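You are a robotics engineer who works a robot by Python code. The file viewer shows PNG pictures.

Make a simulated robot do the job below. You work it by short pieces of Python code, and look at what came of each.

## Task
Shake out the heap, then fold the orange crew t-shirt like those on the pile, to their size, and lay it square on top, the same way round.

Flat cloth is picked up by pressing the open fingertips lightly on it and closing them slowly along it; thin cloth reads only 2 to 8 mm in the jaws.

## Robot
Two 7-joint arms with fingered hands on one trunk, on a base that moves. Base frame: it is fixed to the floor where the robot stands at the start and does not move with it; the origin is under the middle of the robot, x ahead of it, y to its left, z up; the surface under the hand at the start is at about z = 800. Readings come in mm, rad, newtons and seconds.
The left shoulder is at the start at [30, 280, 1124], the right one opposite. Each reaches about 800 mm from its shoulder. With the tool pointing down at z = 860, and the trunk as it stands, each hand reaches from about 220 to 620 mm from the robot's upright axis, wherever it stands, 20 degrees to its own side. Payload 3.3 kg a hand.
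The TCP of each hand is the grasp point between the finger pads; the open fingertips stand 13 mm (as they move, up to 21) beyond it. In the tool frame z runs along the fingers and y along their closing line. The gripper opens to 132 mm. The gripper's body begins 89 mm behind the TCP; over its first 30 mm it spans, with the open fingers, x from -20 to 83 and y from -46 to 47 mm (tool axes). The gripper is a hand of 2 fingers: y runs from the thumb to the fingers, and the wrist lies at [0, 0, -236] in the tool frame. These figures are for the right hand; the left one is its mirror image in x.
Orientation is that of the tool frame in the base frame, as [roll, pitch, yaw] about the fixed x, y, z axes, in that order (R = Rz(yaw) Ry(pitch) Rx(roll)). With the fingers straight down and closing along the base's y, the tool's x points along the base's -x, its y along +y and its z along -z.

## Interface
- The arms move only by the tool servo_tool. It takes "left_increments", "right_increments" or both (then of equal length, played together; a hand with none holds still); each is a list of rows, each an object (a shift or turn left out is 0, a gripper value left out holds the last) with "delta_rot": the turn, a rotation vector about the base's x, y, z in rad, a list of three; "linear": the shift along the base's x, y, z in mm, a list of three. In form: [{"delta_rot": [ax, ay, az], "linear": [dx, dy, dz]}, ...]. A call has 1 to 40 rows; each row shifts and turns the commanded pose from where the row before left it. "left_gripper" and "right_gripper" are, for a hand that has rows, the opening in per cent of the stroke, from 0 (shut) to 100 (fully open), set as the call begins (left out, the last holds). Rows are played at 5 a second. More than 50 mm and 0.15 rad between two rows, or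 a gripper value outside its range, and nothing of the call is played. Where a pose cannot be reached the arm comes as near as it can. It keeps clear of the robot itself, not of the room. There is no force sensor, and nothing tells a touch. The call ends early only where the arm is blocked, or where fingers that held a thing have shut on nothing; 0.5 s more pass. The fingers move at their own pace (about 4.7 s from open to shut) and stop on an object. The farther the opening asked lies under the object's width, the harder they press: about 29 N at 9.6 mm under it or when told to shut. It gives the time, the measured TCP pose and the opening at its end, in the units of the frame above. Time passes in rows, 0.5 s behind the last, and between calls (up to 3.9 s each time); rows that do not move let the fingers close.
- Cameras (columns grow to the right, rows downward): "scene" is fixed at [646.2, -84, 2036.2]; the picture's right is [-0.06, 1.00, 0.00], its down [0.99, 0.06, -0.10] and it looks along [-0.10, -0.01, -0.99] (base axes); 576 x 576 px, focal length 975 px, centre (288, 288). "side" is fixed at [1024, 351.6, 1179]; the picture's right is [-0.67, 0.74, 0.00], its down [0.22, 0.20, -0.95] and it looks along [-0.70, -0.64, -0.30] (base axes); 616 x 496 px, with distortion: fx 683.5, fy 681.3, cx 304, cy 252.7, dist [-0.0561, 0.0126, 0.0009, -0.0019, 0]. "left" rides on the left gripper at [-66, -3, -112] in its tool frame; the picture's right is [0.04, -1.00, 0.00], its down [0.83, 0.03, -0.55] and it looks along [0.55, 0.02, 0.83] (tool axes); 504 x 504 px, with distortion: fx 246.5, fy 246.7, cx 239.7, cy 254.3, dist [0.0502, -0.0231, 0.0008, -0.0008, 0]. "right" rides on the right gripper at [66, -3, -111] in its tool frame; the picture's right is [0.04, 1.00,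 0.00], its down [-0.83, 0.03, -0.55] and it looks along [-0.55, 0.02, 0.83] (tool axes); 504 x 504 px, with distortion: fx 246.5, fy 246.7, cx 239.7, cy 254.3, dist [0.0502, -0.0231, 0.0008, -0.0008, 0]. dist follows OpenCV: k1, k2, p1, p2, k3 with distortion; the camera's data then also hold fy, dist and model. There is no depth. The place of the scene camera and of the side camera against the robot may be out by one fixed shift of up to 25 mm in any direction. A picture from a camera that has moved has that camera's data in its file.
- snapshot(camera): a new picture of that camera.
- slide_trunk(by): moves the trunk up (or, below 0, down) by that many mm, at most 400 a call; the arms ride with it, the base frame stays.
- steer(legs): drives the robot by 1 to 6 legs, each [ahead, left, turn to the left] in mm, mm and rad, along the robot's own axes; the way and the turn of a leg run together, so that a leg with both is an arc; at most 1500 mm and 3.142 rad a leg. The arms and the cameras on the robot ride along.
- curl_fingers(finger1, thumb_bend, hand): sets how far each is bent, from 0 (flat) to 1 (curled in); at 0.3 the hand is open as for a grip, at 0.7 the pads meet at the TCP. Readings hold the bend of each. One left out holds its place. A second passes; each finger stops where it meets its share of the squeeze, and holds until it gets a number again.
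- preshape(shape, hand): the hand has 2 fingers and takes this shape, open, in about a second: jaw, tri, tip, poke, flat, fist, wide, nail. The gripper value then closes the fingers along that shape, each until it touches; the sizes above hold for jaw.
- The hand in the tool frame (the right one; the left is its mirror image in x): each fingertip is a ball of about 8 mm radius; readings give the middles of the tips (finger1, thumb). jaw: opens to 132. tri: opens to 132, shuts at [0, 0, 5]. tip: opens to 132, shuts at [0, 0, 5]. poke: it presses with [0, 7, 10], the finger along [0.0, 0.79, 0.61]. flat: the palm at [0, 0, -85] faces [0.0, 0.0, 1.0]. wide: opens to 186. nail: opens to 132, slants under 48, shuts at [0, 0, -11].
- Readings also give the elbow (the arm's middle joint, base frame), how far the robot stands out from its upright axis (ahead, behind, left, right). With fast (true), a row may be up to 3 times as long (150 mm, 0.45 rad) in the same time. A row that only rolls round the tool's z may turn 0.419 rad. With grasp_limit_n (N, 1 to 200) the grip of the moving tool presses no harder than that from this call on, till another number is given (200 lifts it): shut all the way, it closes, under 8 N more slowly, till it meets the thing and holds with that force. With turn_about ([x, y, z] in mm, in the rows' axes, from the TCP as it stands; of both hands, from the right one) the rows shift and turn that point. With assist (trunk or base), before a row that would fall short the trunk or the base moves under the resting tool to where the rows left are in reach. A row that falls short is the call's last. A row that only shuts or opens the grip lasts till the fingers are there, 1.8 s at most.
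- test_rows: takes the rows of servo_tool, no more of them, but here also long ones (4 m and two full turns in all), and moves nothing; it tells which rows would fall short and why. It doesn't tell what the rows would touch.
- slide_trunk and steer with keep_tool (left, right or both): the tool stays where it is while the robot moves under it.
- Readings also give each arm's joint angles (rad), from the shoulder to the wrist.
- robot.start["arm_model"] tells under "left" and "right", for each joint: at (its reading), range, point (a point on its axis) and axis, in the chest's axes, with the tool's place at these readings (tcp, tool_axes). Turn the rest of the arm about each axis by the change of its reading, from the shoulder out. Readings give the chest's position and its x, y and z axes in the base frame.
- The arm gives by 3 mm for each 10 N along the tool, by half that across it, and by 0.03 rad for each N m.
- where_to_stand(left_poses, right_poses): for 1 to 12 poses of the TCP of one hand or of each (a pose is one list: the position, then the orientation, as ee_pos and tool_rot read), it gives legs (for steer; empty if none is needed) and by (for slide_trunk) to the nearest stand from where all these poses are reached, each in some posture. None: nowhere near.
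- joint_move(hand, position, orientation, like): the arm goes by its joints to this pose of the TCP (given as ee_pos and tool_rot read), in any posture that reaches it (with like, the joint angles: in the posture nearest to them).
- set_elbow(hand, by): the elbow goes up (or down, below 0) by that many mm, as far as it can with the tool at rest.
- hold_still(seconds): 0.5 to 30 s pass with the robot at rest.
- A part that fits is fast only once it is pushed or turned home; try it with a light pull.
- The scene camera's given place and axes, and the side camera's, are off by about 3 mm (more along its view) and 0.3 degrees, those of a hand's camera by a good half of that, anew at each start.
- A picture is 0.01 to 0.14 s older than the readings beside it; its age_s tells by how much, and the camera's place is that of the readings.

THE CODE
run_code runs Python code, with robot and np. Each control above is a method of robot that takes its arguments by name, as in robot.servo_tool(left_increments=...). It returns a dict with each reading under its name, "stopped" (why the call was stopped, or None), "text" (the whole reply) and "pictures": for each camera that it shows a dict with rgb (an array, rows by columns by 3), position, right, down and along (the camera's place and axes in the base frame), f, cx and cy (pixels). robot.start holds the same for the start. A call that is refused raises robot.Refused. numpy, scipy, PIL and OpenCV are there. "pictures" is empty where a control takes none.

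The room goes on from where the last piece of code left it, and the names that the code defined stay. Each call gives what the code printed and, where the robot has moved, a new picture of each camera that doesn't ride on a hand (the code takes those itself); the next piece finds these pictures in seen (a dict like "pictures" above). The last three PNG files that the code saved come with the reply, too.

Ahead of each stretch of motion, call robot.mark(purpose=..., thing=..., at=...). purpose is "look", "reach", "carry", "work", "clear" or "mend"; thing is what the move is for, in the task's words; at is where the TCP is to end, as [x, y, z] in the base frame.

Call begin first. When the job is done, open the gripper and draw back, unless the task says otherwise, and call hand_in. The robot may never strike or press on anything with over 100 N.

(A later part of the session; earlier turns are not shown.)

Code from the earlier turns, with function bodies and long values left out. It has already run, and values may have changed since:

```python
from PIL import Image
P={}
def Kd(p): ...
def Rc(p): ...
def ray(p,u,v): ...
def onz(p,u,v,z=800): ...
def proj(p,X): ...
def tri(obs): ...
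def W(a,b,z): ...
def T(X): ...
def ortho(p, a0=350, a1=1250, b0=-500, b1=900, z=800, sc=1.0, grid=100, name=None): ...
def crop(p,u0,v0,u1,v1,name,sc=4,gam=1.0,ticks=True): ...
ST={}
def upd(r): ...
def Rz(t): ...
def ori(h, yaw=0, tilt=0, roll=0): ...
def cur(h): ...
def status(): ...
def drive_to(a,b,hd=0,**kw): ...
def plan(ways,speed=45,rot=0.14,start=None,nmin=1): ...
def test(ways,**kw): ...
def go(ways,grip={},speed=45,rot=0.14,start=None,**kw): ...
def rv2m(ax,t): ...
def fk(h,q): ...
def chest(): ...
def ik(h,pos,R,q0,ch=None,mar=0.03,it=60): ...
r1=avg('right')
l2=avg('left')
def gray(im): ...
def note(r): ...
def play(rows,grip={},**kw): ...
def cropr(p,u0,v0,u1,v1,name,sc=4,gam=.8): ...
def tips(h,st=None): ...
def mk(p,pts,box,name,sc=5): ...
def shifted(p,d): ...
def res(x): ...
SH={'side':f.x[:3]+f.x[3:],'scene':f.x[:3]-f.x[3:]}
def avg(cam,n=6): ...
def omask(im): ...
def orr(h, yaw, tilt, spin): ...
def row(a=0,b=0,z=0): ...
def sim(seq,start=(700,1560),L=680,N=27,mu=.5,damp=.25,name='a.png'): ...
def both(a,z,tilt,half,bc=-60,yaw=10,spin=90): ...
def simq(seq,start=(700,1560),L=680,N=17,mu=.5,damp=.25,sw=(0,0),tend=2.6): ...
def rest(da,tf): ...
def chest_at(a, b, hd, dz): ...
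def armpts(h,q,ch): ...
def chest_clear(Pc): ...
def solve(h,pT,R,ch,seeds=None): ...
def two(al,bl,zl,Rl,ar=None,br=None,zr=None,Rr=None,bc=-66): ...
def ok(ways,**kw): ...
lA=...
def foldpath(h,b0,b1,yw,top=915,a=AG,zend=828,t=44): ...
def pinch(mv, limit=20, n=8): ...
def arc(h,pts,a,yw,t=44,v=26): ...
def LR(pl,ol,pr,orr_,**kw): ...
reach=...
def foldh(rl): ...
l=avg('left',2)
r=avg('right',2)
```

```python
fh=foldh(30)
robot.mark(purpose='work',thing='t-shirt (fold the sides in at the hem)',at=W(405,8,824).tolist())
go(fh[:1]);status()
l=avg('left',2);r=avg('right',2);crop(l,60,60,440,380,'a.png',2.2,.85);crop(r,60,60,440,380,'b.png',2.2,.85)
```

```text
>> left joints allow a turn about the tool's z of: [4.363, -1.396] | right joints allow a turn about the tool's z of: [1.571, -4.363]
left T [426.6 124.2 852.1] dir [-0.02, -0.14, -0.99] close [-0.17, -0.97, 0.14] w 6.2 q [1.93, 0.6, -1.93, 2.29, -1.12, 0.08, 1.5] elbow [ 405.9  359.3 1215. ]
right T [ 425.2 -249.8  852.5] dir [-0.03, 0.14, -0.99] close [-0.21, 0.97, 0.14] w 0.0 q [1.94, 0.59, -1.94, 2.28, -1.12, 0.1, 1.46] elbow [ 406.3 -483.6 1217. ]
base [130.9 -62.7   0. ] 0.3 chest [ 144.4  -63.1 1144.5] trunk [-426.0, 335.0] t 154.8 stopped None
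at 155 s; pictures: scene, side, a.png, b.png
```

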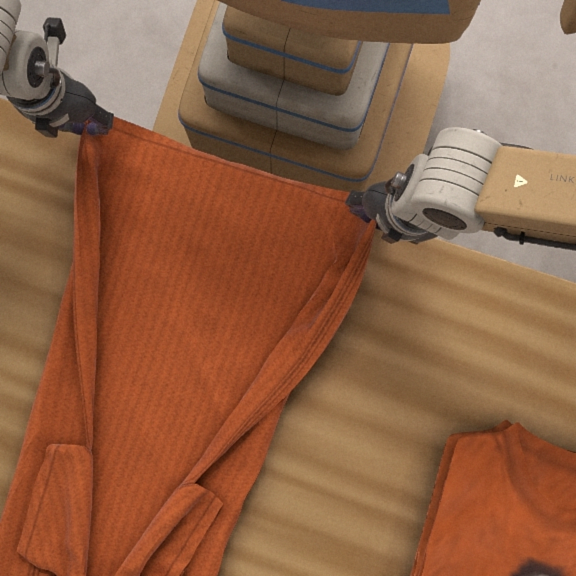

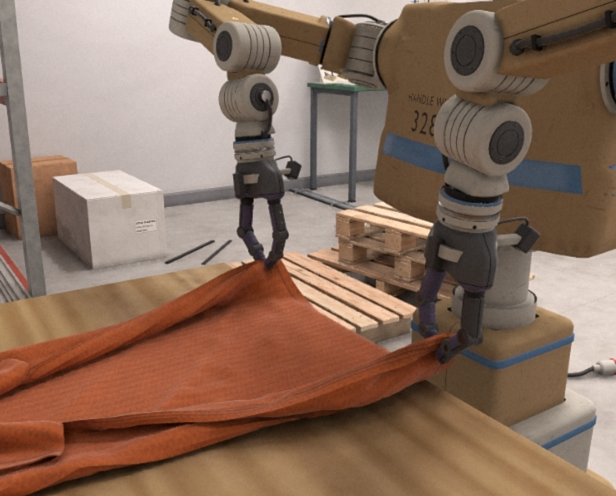

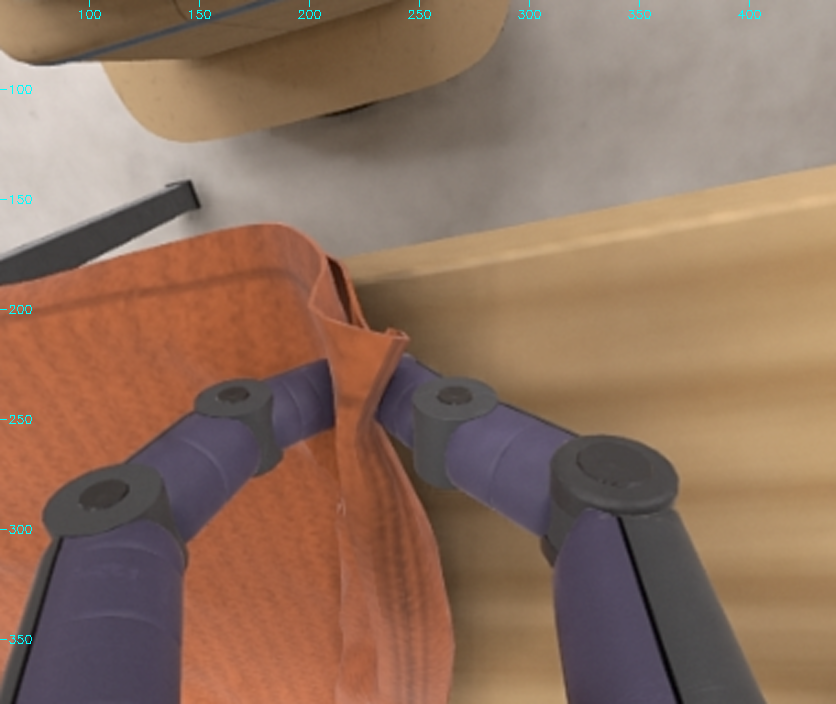

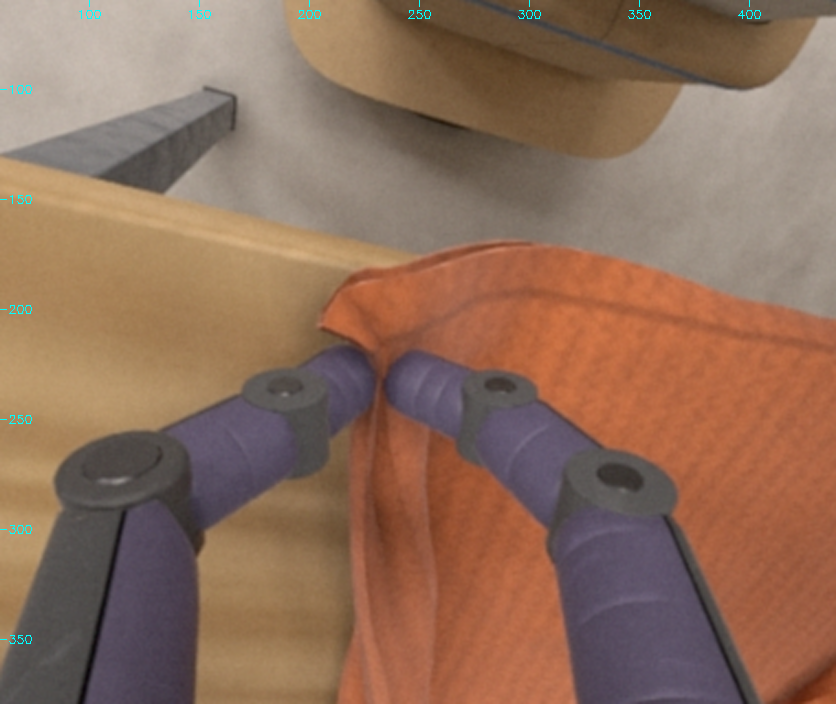

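```python
rl=30
fh=[LR((420,72,868),(-4,0,-rl*.6),(415,-203,868),(5,0,rl*.6),v=22),LR((413,25,850),(2,0,-rl),(408,-160,848),(0,0,rl),v=22),LR((411,8,826),None,(405,-141,826),None,v=15)]
k_=ok(fh);print(k_)
if k_[0]:
    go(fh);status()
    l=avg('left',2);r=avg('right',2);s=avg('scene',2);crop(l,0,0,504,450,'a.png',2,.85);crop(r,0,0,504,450,'b.png',2,.85);ortho(s,350,950,-450,400,z=805,sc=1.4,grid=50,name='c.png')
```

```text
(True, 'every row is in reach')
>> left joints allow a turn about the tool's z of: [4.538, -1.396] | right joints allow a turn about the tool's z of: [1.396, -4.538]
left T [410.8   7.5 826.4] dir [0.02, -0.5, -0.87] close [0.03, -0.87, 0.5] w 6.0 q [1.64, 0.58, -1.88, 2.28, -0.8, -0.22, 1.61] elbow [ 418.8  353.3 1145. ]
right T [ 404.2 -140.3  825.9] dir [0.0, 0.5, -0.86] close [-0.01, 0.86, 0.5] w 0.0 q [1.64, 0.61, -1.89, 2.3, -0.79, -0.21, 1.56] elbow [ 415.5 -487.4 1145. ]
base [130.9 -62.7   0. ] 0.3 chest [ 144.3  -63.3 1145.3] trunk [-426.0, 335.0] t 157.1 stopped None
at 158 s; pictures: scene, side, a.png, b.png, c.png
```

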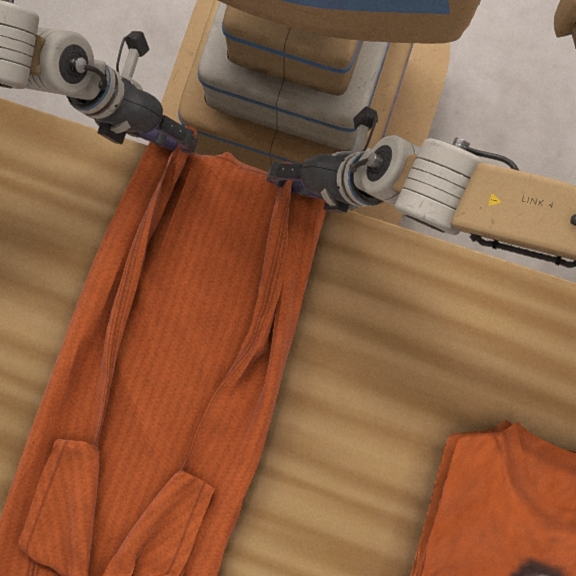

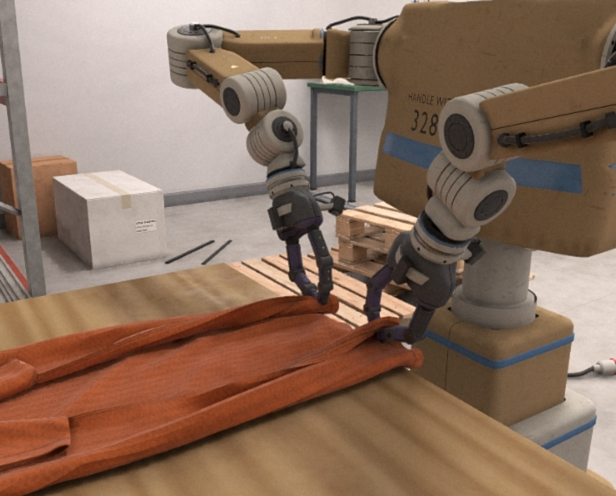

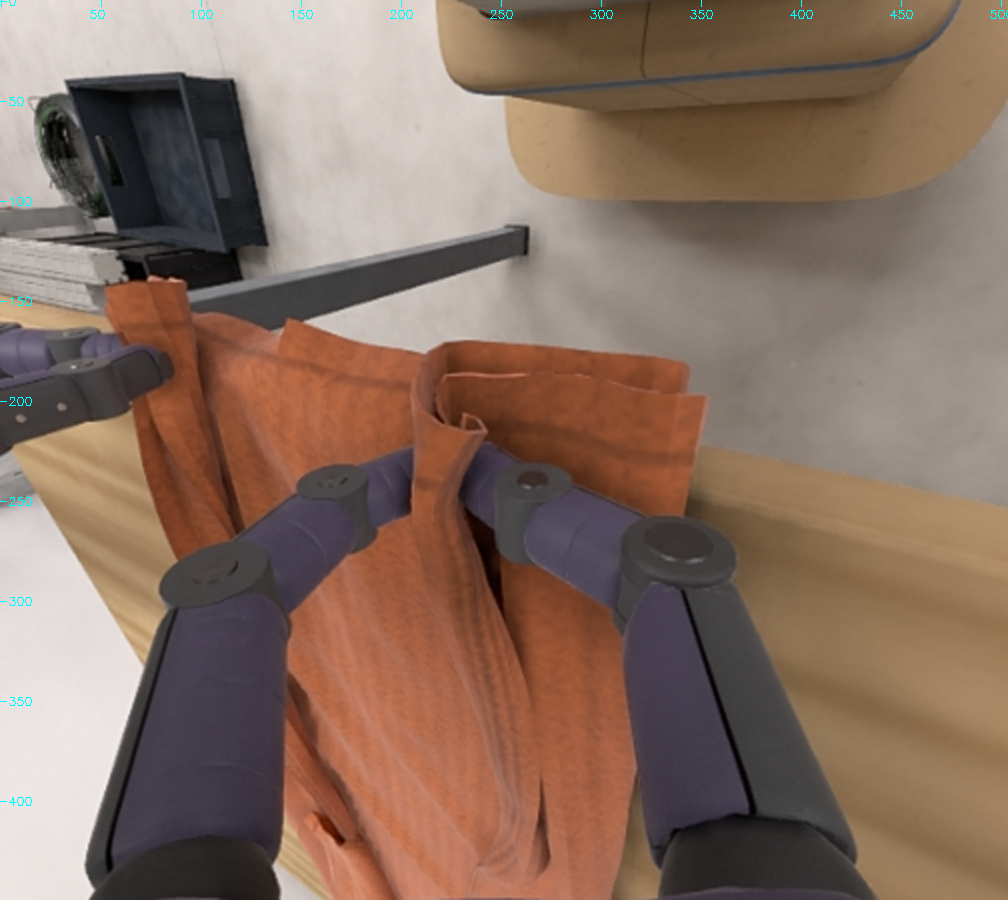

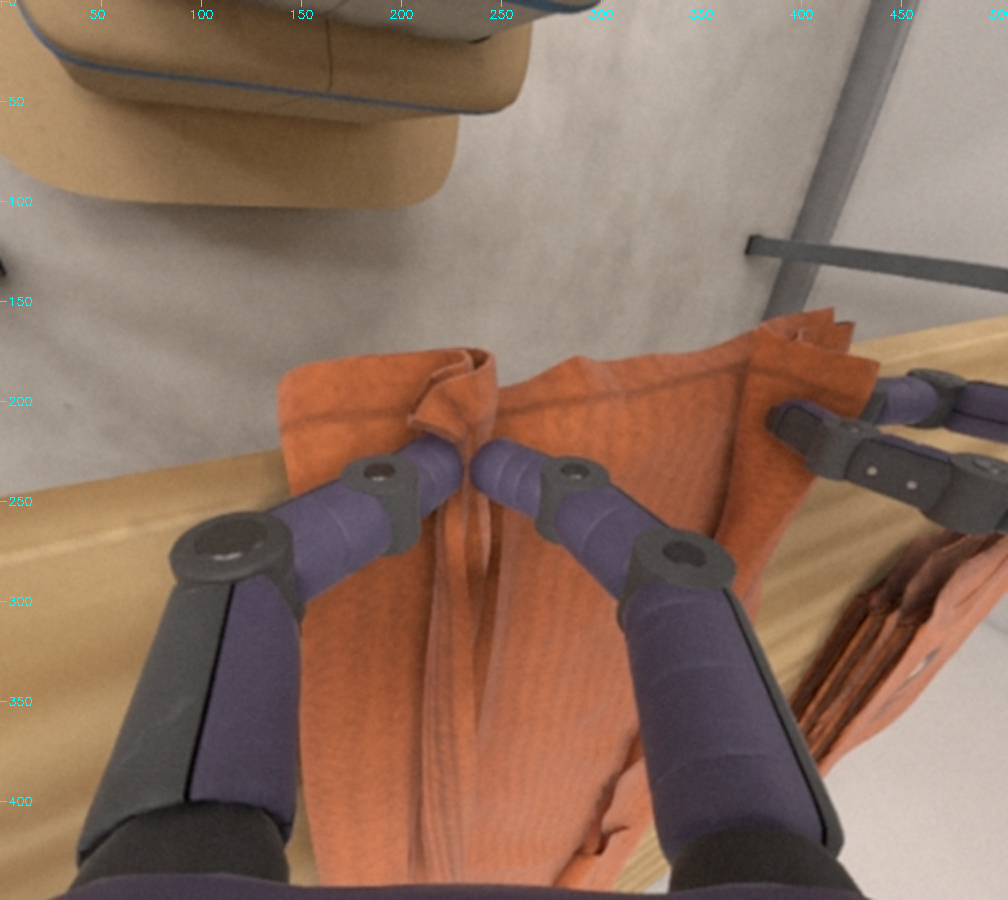

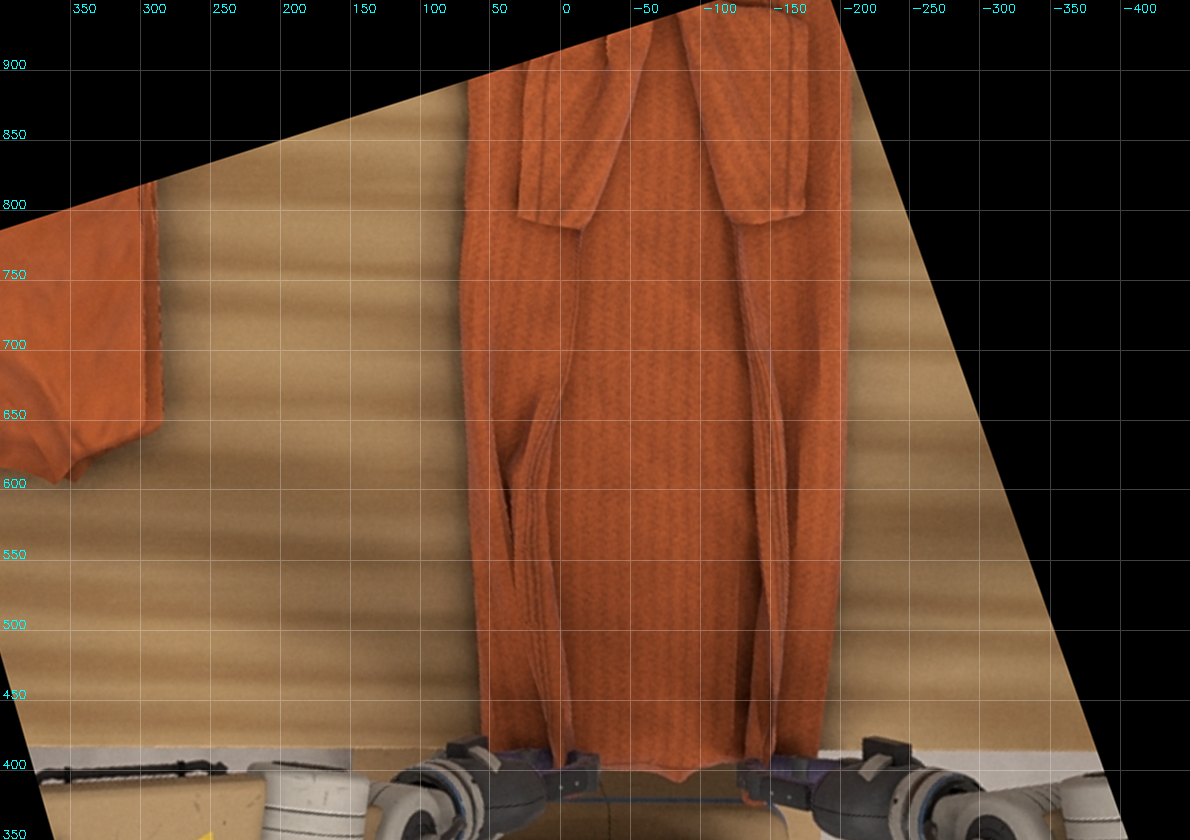

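```python
o=[LR((410,22,828),(2,0,-6),(404,-168,828),(0,0,6),v=12,rot=.11)]
k_=ok(o);print(k_)
if k_[0]:
    go(o);status()
    l=avg('left',2);r=avg('right',2);s=avg('scene',2);crop(l,100,100,420,420,'a.png',2.5,.85);crop(r,100,100,420,420,'b.png',2.5,.85);ortho(s,350,950,-300,200,z=807,sc=1.8,grid=50,name='c.png')
```

```text
(True, 'every row is in reach')
>> left joints allow a turn about the tool's z of: [5.061, -1.047] | right joints allow a turn about the tool's z of: [1.047, -4.887]
left T [410.6  22.7 827.9] dir [0.0, -0.11, -0.99] close [0.03, -0.99, 0.11] w 6.0 q [1.84, 0.18, -1.88, 2.15, -1.13, -0.01, 1.99] elbow [ 446.6  241.8 1200. ]
right T [ 404.4 -167.8  827.2] dir [-0.0, 0.1, -1.0] close [0.0, 1.0, 0.1] w 0.0 q [1.86, 0.22, -1.91, 2.22, -1.11, -0.01, 1.97] elbow [ 443.5 -379.9 1206. ]
base [130.9 -62.7   0. ] 0.3 chest [ 144.7  -63.2 1143.7] trunk [-426.0, 335.0] t 159.4 stopped None
at 159 s; pictures: scene, side, a.png, b.png, c.png
```

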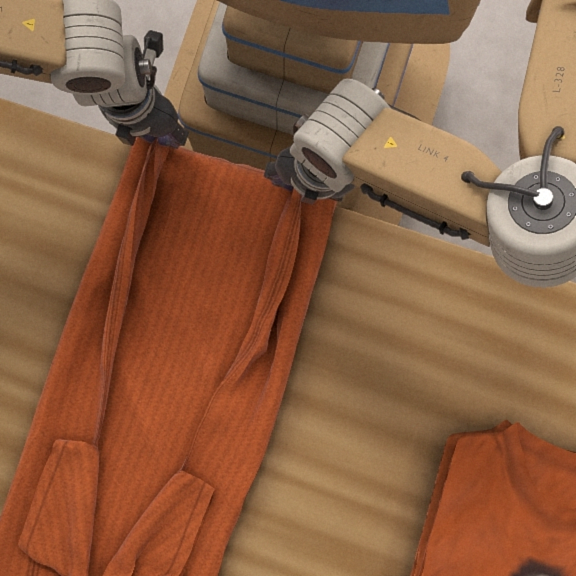

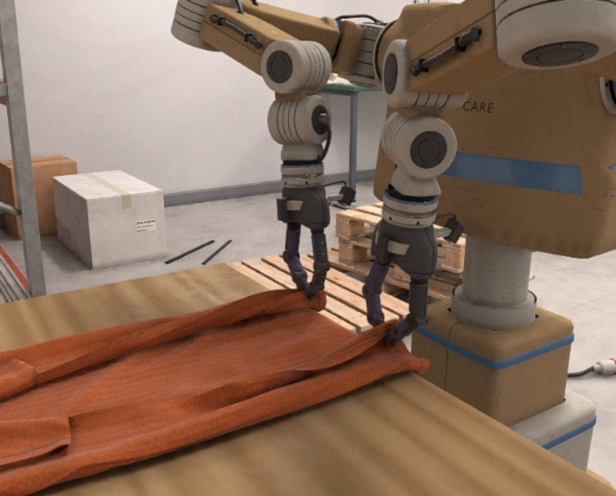

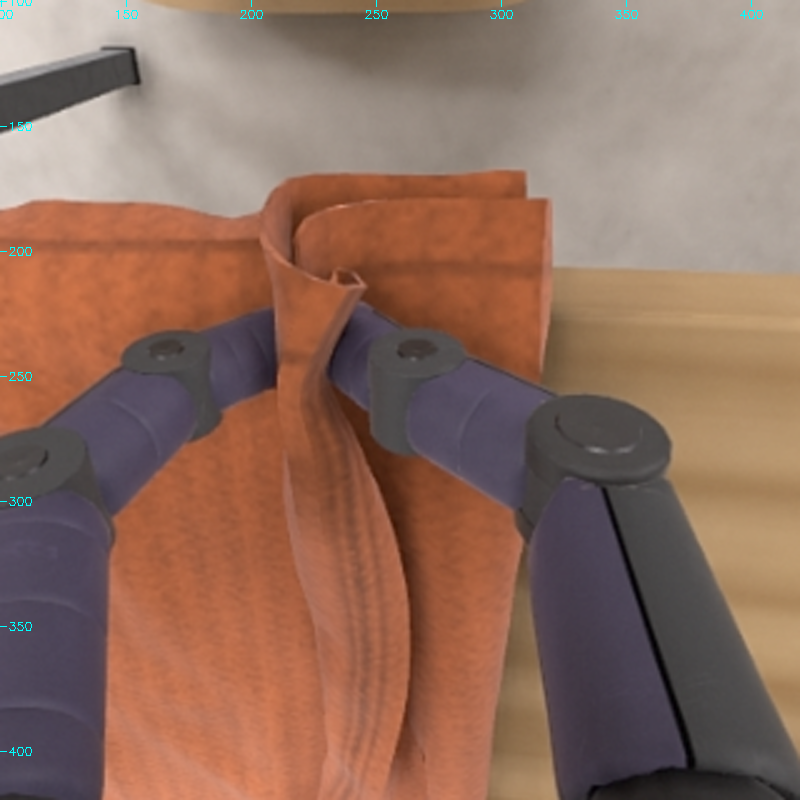

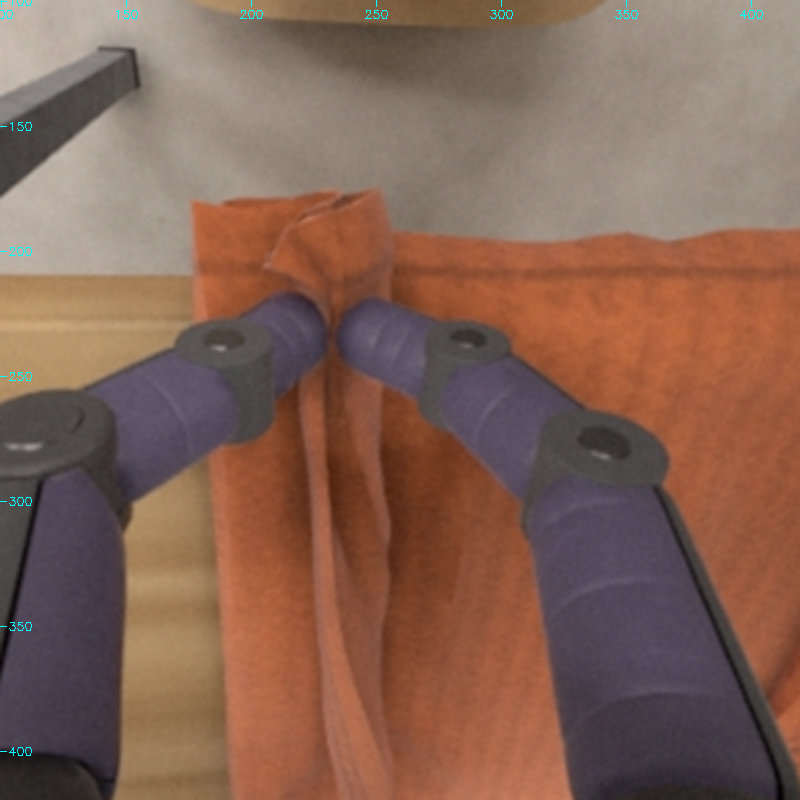

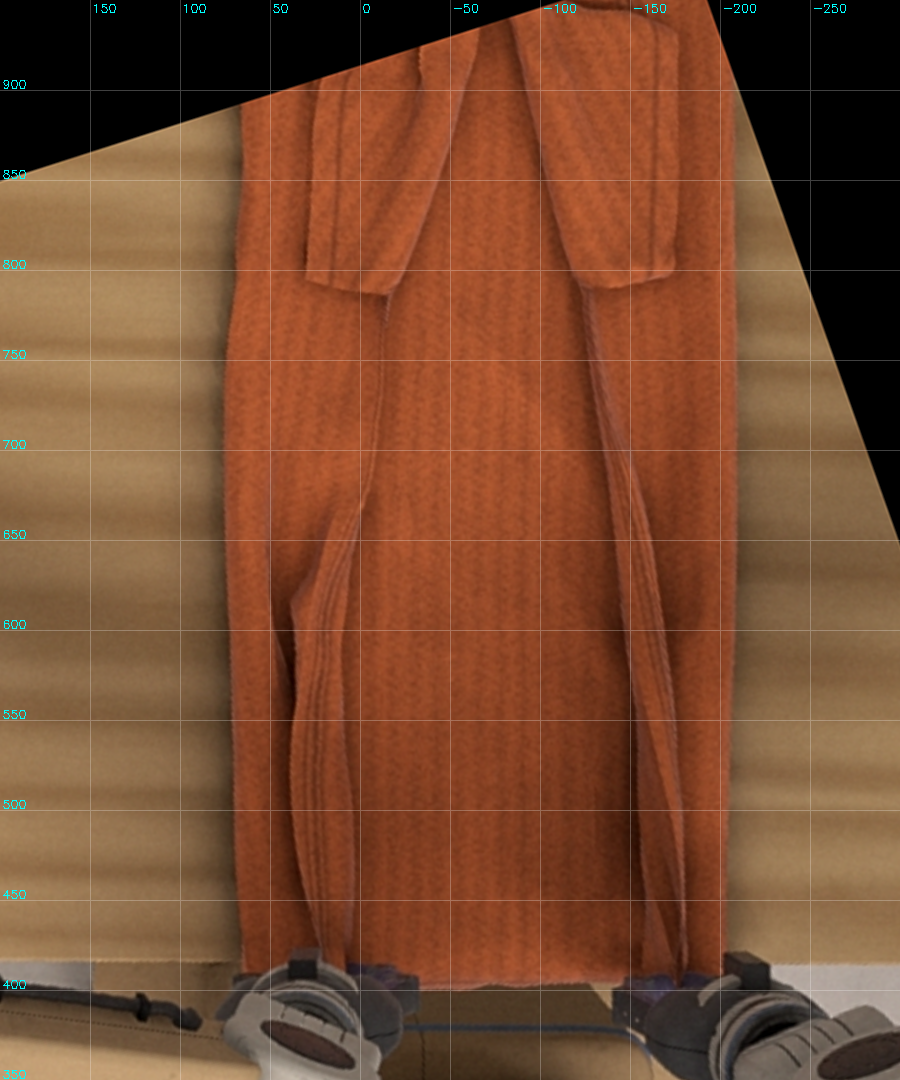

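```python
o=[{'left':(None,None),'right':(None,None),'n':3},
   {'left':((410,-10,832),None),'v':11},
   {'left':((404,0,872),None),'right':((404,-150,830),None),'v':15},
   {'left':((395,50,900),ori('left',0,0)),'right':((404,-128,834),None),'v':20},
   {'left':((395,60,905),None),'right':((398,-135,875),None),'v':20},
   {'right':((395,-192,905),ori('right',0,0)),'v':30}]
k_=ok(o);print(k_)
if k_[0]:
    robot.mark(purpose='clear',thing='t-shirt',at=W(395,60,905).tolist())
    go(o,grip={'left':22,'right':22});status()
    l=avg('left',2);r=avg('right',2);s=avg('scene',2);crop(l,0,0,504,450,'a.png',2,.85);crop(r,0,0,504,450,'b.png',2,.85);ortho(s,350,950,-300,200,z=807,sc=1.8,grid=50,name='c.png')
```

```text
(True, 'every row is in reach')
>> left joints allow a turn about the tool's z of: [5.061, -0.873] | right joints allow a turn about the tool's z of: [0.873, -5.061]
left T [394.4  59.  904.7] dir [-0.01, -0.0, -1.0] close [0.0, -1.0, 0.0] w 29.4 q [2.05, 0.23, -1.73, 2.28, -1.24, 0.28, 2.07] elbow [ 425.4  255.9 1264. ]
right T [ 394.9 -192.2  904.8] dir [0.01, 0.01, -1.0] close [0.0, 1.0, 0.01] w 30.4 q [2.08, 0.24, -1.76, 2.31, -1.21, 0.27, 2.08] elbow [ 421.5 -386.7 1271. ]
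base [130.9 -62.6   0. ] 0.3 chest [ 144.1  -63.6 1145.4] trunk [-426.0, 335.0] t 164.0 stopped None
at 164 s; pictures: scene, side, a.png, b.png, c.png
```

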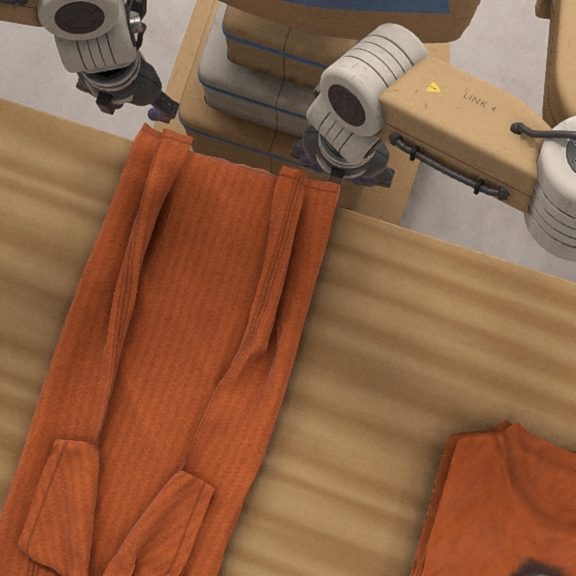

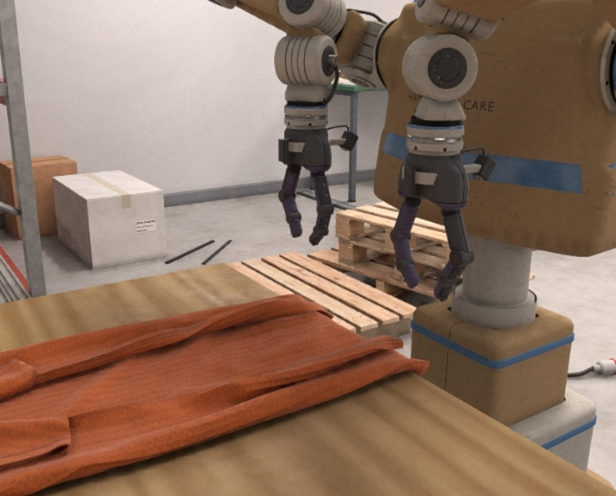

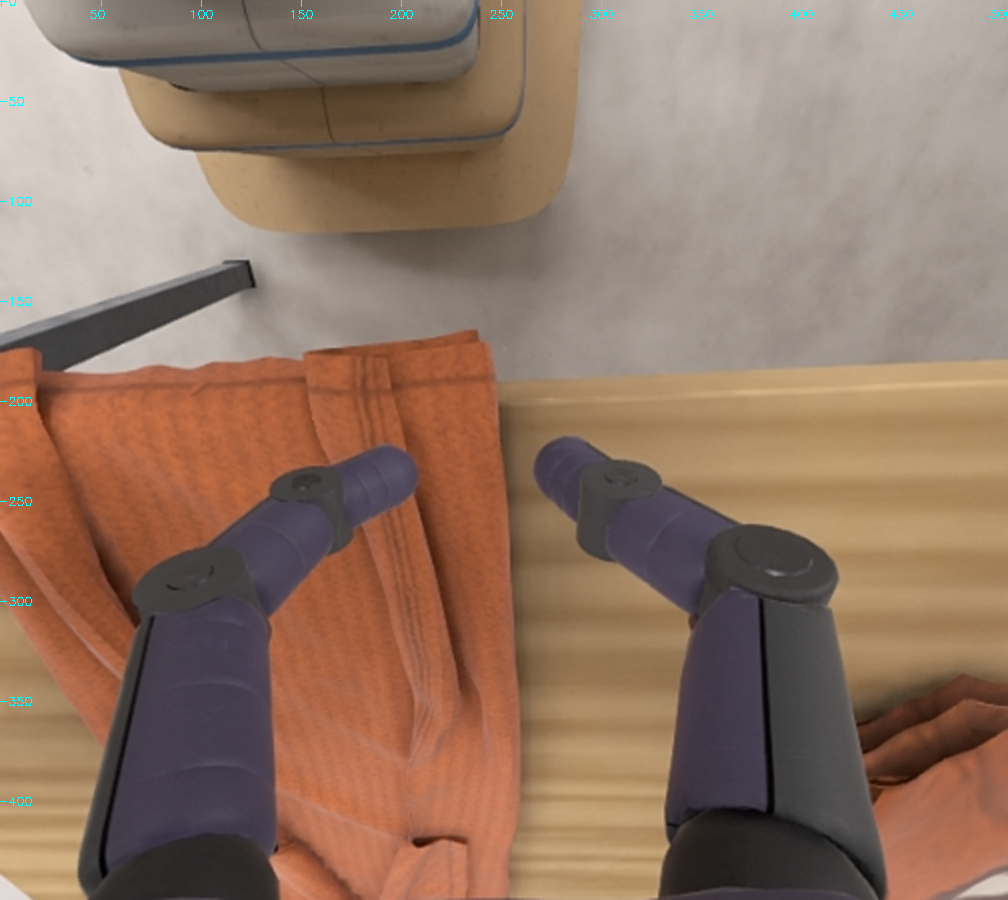

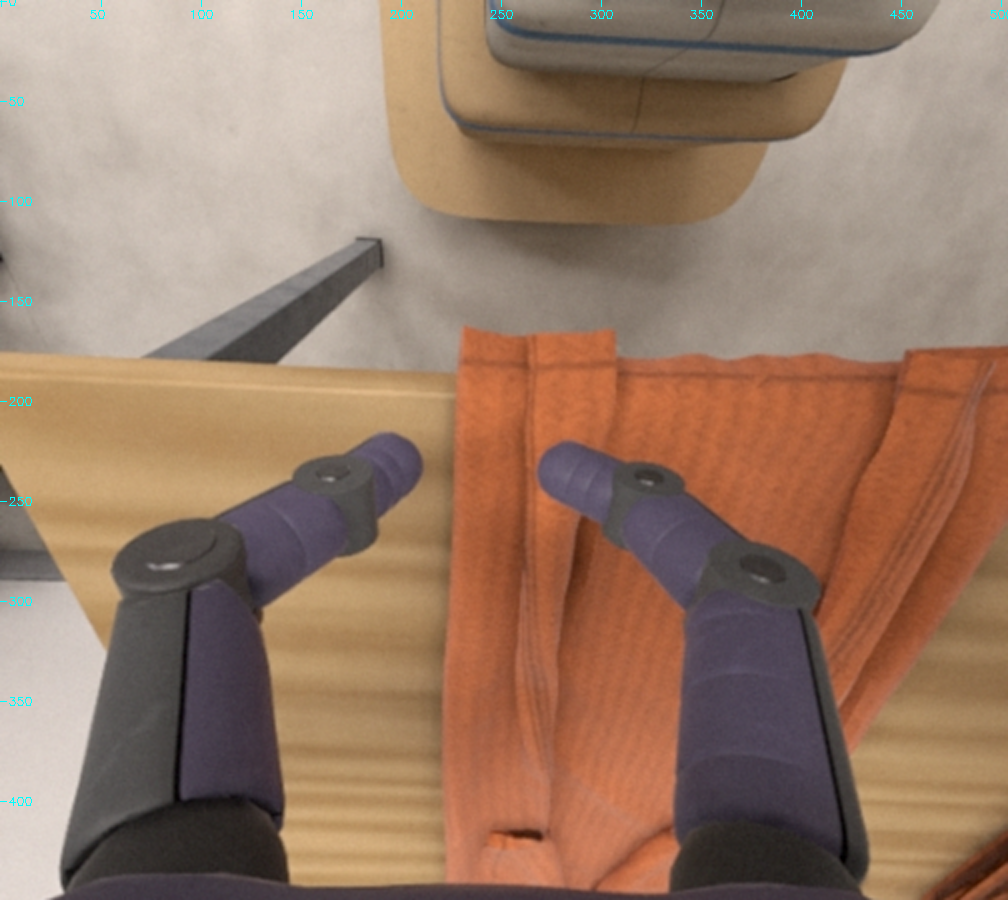

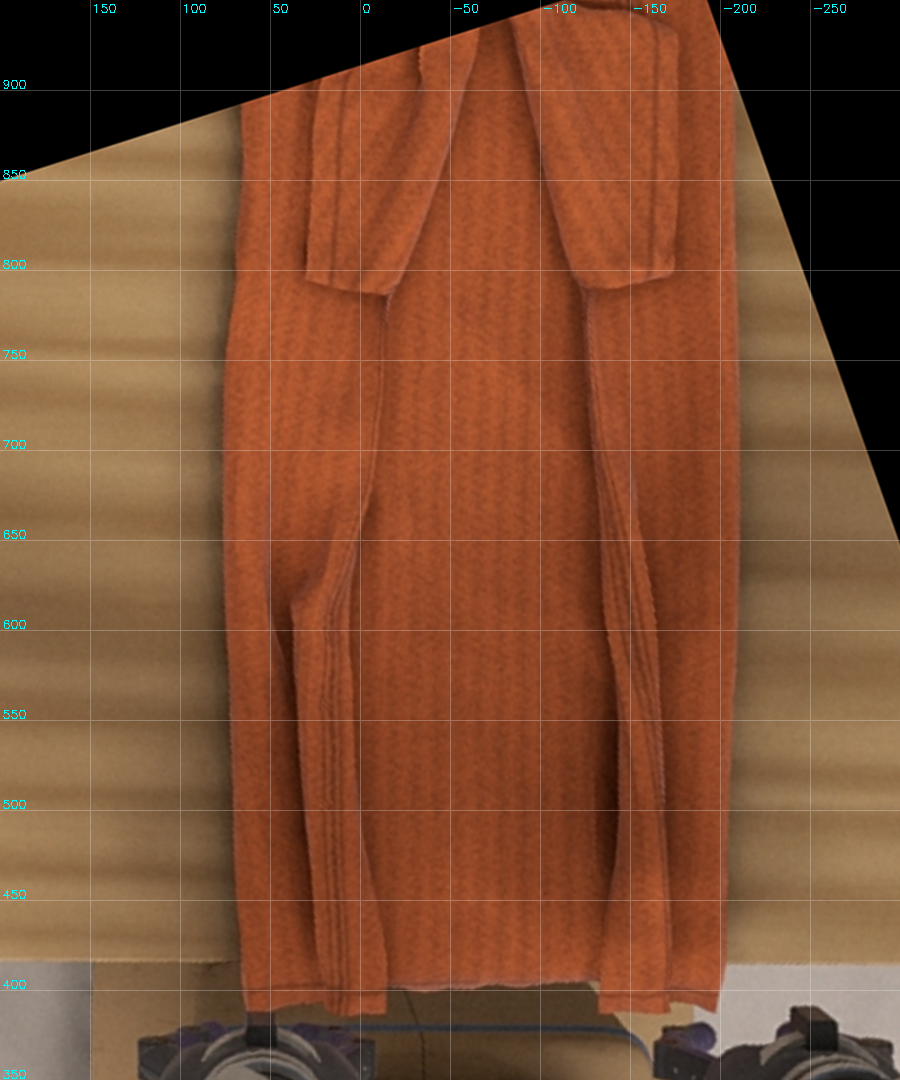

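```python
for n,ob in {'far right corner':[(l2,245,305),(lA,308,168),(r1,497,336)],'logo':[(l2,293,225),(lA,470,28)],'hex corner':[(l2,284,247),(lA,423,75)]}.items():
    X,e=tri(ob);print(n,T(X),e)
zs=np.arange(835,875,2.);cs=[]
for z in zs:
    g=[gray(ortho(p,770,930,340,470,z=z,grid=0))[15:-15,15:-15].ravel() for p in (l2,lA)];cs.append(np.corrcoef(*g)[0,1])
zp=zs[np.argmax(cs)];print('pile top z',zp,max(cs))
cs=[]
s=avg('scene',3)
for z in zs:
    g=[gray(ortho(p,590,760,285,450,z=z,grid=0))[10:-10,10:-10].ravel() for p in (l2,s)];cs.append(np.corrcoef(*g)[0,1])
print('near part z',zs[np.argmax(cs)],max(cs))
ims=[ortho(p,570,1000,250,610,z=zp,sc=1.5,grid=50) for p in (l2,lA,s)];Image.fromarray(np.hstack(ims)).save('a.png')
```

```text
far right corner [944.9 295.7 857.8] [3.9, 2.2, 2.7]
logo [792.1 429.7 847.5] [0.7, 0.7]
hex corner [834.7 406.4 843.7] [0.8, 0.8]
pile top z 851.0 0.9582732261001315
near part z 845.0 0.26602512978388443
at 164 s; pictures: a.png
```

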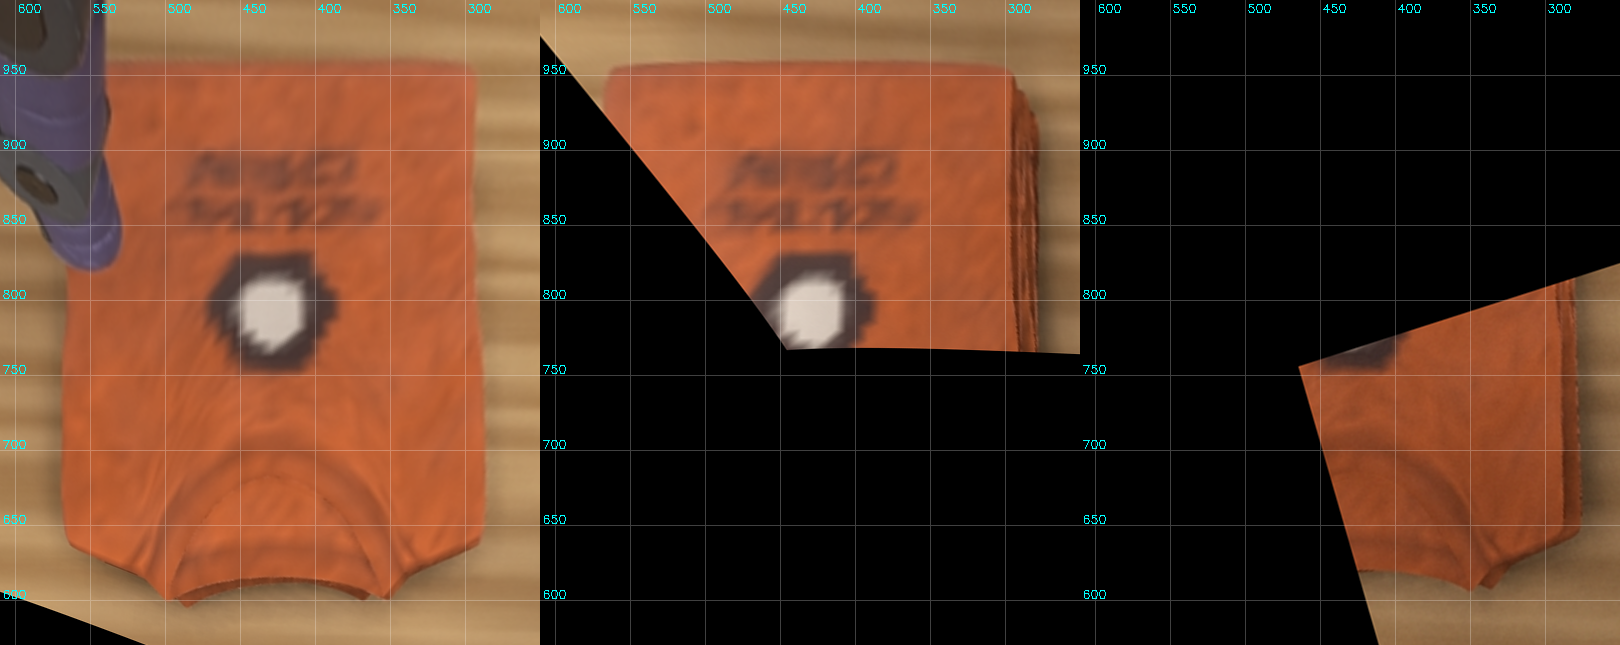

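```python
def hem(a,z,tilt,da=0,yaw=0,bl=42,br=-179,spin=90,**kw): return dict({'left':((a+da,bl,z),orr('left',-yaw,tilt,spin)),'right':((a+da,br,z),orr('right',yaw,tilt,spin))},**kw)
for back in (100,150):
  for tilt,yaw in ((60,0),(60,15),(55,25),(70,20)):
    w=[hem(340,850,tilt*.7,back,yaw,spin=60),hem(360,815,tilt,back,yaw),hem(400,803,tilt,back,yaw)]
    w2=[hem(385,900,tilt-10,back,yaw),hem(365,1020,tilt-15,back,yaw),hem(350,1130,tilt-15,back,yaw)]
    print(back,tilt,yaw,ok(w)[0],ok(w+w2))
```

```text
100 60 0 False (False, "left hand would fall short: row 6, 7, 8, 9, 10, 11, 12, 13, 14, 15, 25 (row 6: the arm would meet the robot's body; short by 7.0 mm and 0.122 rad; another posture of the  | right hand would fall short: row 6, 7, 8, 9, 10, 11, 12, 13, 14, 15, 25 (row 6: the arm would meet the robot's body; short by 6.0 mm and 0.105 rad; no clear posture reach")
100 60 15 False (False, "left hand would fall short: row 6, 7, 8, 9, 10, 11, 12, 13, 14, 15, 16, 26 (row 6: the arm would meet the robot's body; short by 5.0 mm and 0.087 rad; another posture of  | right hand would fall short: row 6, 7, 8, 9, 10, 11, 12, 13, 14, 15, 16, 26 (row 6: the arm would meet the robot's body; short by 4.0 mm and 0.07 rad; another posture of ")
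100 55 25 False (False, "left hand would fall short: row 8, 9, 10, 11, 12, 13, 14, 15, 16, 17 (row 8: the arm would meet the robot's body; short by 6.0 mm and 0.14 rad; another posture of the arm | right hand would fall short: row 8, 9, 10, 11, 12, 13, 14, 15, 16, 17 (row 8: the arm would meet the robot's body; short by 6.0 mm and 0.122 rad; another posture of the a")
100 70 20 False (False, "left hand would fall short: row 5, 6, 7, 8, 9, 10, 11, 12, 13, 14, 15, 16, 17, 27 (row 5: the arm would meet the robot's body; short by 2.0 mm and 0.052 rad; the last pos | right hand would fall short: row 6, 7, 8, 9, 10, 11, 12, 13, 14, 15, 16, 17, 27 (row 6: the arm would meet the robot's body; short by 6.0 mm and 0.14 rad; the last pose i")
150 60 0 False (False, "left hand would fall short: row 9, 10, 11, 12, 13, 14, 15 (row 9: the arm would meet the robot's body; short by 11.0 mm and 0.122 rad; another posture of the arm reaches  | right hand would fall short: row 9, 10, 11, 12, 13, 14, 15 (row 9: the arm would meet the robot's body; short by 10.0 mm and 0.122 rad; another posture of the arm reaches")
150 60 15 False (False, "left hand would fall short: row 12, 13, 14, 15, 16 (row 12: the arm would meet the robot's body; short by 8.0 mm and 0.122 rad; another posture of the arm reaches the las | right hand would fall short: row 12, 13, 14, 15, 16 (row 12: the arm would meet the robot's body; short by 4.0 mm and 0.052 rad; another posture of the arm reaches the la")
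150 55 25 False (False, 'left hand would fall short: row 16, 17, 18, 22, 23 (row 16: joint 3, 5 at its end (1 is at the shoulder); short by 4.0 mm and 0.052 rad; another posture of the arm reache | right hand would fall short: row 16, 17 (row 16: joint 3, 5 at its end (1 is at the shoulder); short by 3.0 mm and 0.052 rad; another posture of the arm reaches the last ')
150 70 20 False (False, "left hand would fall short: row 8, 9, 10, 11, 12, 13, 14, 15, 16, 17 (row 8: the arm would meet the robot's body; short by 8.0 mm and 0.105 rad; the last pose is in reach | right hand would fall short: row 8, 9, 10, 11, 12, 13, 14, 15, 16, 17 (row 8: the arm would meet the robot's body; short by 6.0 mm and 0.087 rad; the last pose is in reac")
at 164 s; pictures: scene, side
```

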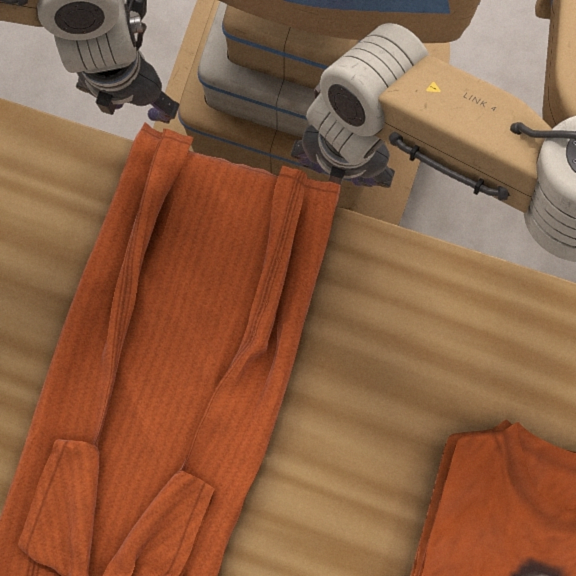

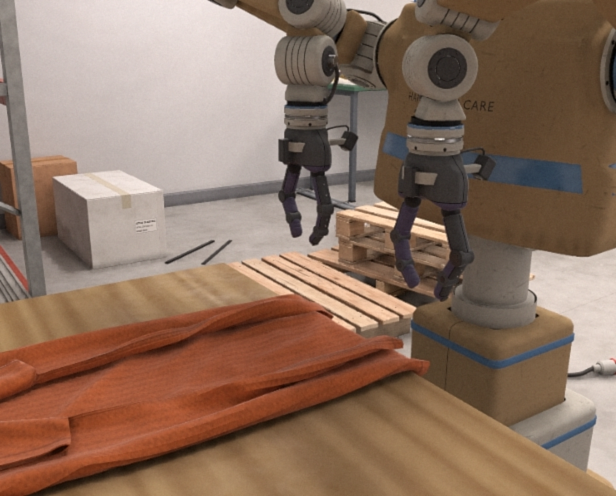

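```python
p0=shifted(P['side'],SH['side'])
print('pallet',T(onz(p0,410,334,0)),T(onz(p0,455,326,0)),T(onz(p0,522,297,0)),'cable',T(onz(p0,400,361,0)),T(onz(p0,495,369,0)),T(onz(shifted(seen['side'],SH['side']),605,368,0)))
for back in (200,240):
  for tilt,yaw in ((55,10),(60,15),(55,25),(65,20)):
    w=[hem(345,850,tilt*.7,back,yaw,spin=60),hem(368,818,tilt,back,yaw),hem(400,803,tilt,back,yaw)]
    w2=[hem(385,900,tilt-10,back,yaw),hem(365,1020,tilt-15,back,yaw),hem(350,1130,tilt-15,back,yaw)]
    print(back,tilt,yaw,ok(w)[0],ok(w+w2))
```

```text
pallet [ -880.3 -1348.6     0. ] [-1097.2 -1305.6     0. ] [-1615.9 -1379.      0. ] cable [ -681.  -1179.6     0. ] [-932.8 -932.9    0. ] [-1284.7  -706.7     0. ]
200 55 10 True (True, 'every row is in reach')
200 60 15 False (False, 'left hand would fall short: row 17 (row 17: joint 3 at its end (1 is at the shoulder); short by 7.0 mm and 0.0 rad; another posture of the arm reaches the last pose; with | right hand would fall short: row 16 (row 16: joint 3, 5 at its end (1 is at the shoulder); short by 4.0 mm and 0.07 rad; another posture of the arm reaches the last pose;')
200 55 25 True (True, 'every row is in reach')
200 65 20 False (False, 'left hand would fall short: row 18 (row 18: joint 3 at its end (1 is at the shoulder); short by 30.0 mm and 0.0 rad; another posture of the arm reaches the last pose; wit | right hand would fall short: row 18 (row 18: joint 3 at its end (1 is at the shoulder); short by 30.0 mm and 0.0 rad; another posture of the arm reaches the last pose; wi')
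240 55 10 True (True, 'every row is in reach')
240 60 15 True (True, 'every row is in reach')
240 55 25 True (True, 'every row is in reach')
240 65 20 True (True, 'every row is in reach')
at 164 s; pictures: scene, side
```

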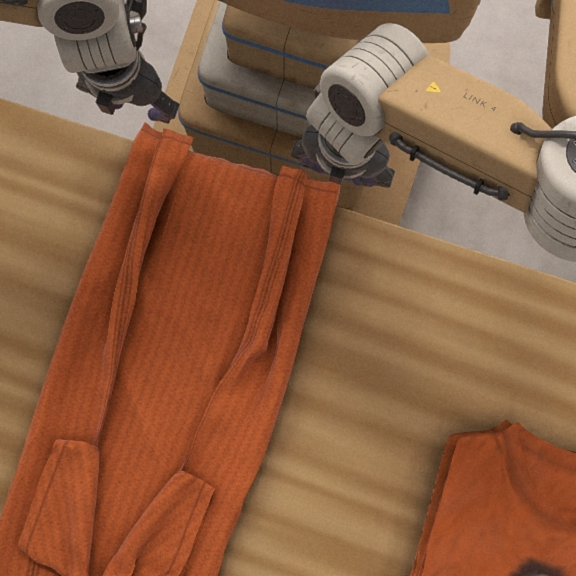

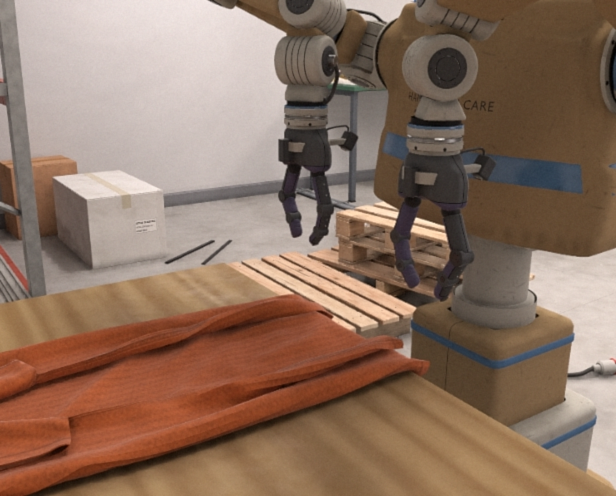

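```python
robot.mark(purpose='reach',thing='t-shirt hem',at=W(400,42,804).tolist())
note(drive_to(-105,-66))
w=[hem(290,855,38,0,8,spin=60),hem(358,818,60,0,10)]
k_=ok(w+[hem(400,803,60,0,10)]);print(k_)
if k_[0]:
    go(w,grip={'left':38,'right':38});status();print([T(x) for h in('left','right') for x in tips(h)])
    l=avg('left',2);r=avg('right',2);sd=avg('side',2);crop(l,60,60,440,380,'a.png',2.5,.85);crop(r,60,60,440,380,'b.png',2.5,.85);crop(sd,250,240,500,420,'c.png',4,.7)
```

```text
(True, 'every row is in reach')
>> left joints allow a turn about the tool's z of: [3.84, -5.411] | right joints allow a turn about the tool's z of: [6.283, -3.84]
left T [358.5  43.  817.7] dir [0.85, -0.15, -0.5] close [-0.49, 0.09, -0.87] w 49.4 q [1.7, -0.24, -2.5, 1.99, -1.42, -1.18, 0.89] elbow [ 208.5  128.4 1147. ]
right T [ 359.6 -179.2  817.9] dir [0.85, 0.15, -0.5] close [-0.49, -0.09, -0.87] w 50.4 q [1.7, -0.2, -2.48, 2.0, -1.39, -1.2, 0.84] elbow [ 210.7 -270.8 1148. ]
base [-97.6 -66.7   0. ] -0.2 chest [ -87.2  -66.1 1145.3] trunk [-427.0, 334.0] t 170.4 stopped None
[array([346.2,  45.5, 786.7]), array([378.8,  39.4, 844.9]), array([ 347.3, -181.6,  786.6]), array([ 379.8, -174.8,  844.8])]
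at 170 s; pictures: scene, side, a.png, b.png, c.png
```

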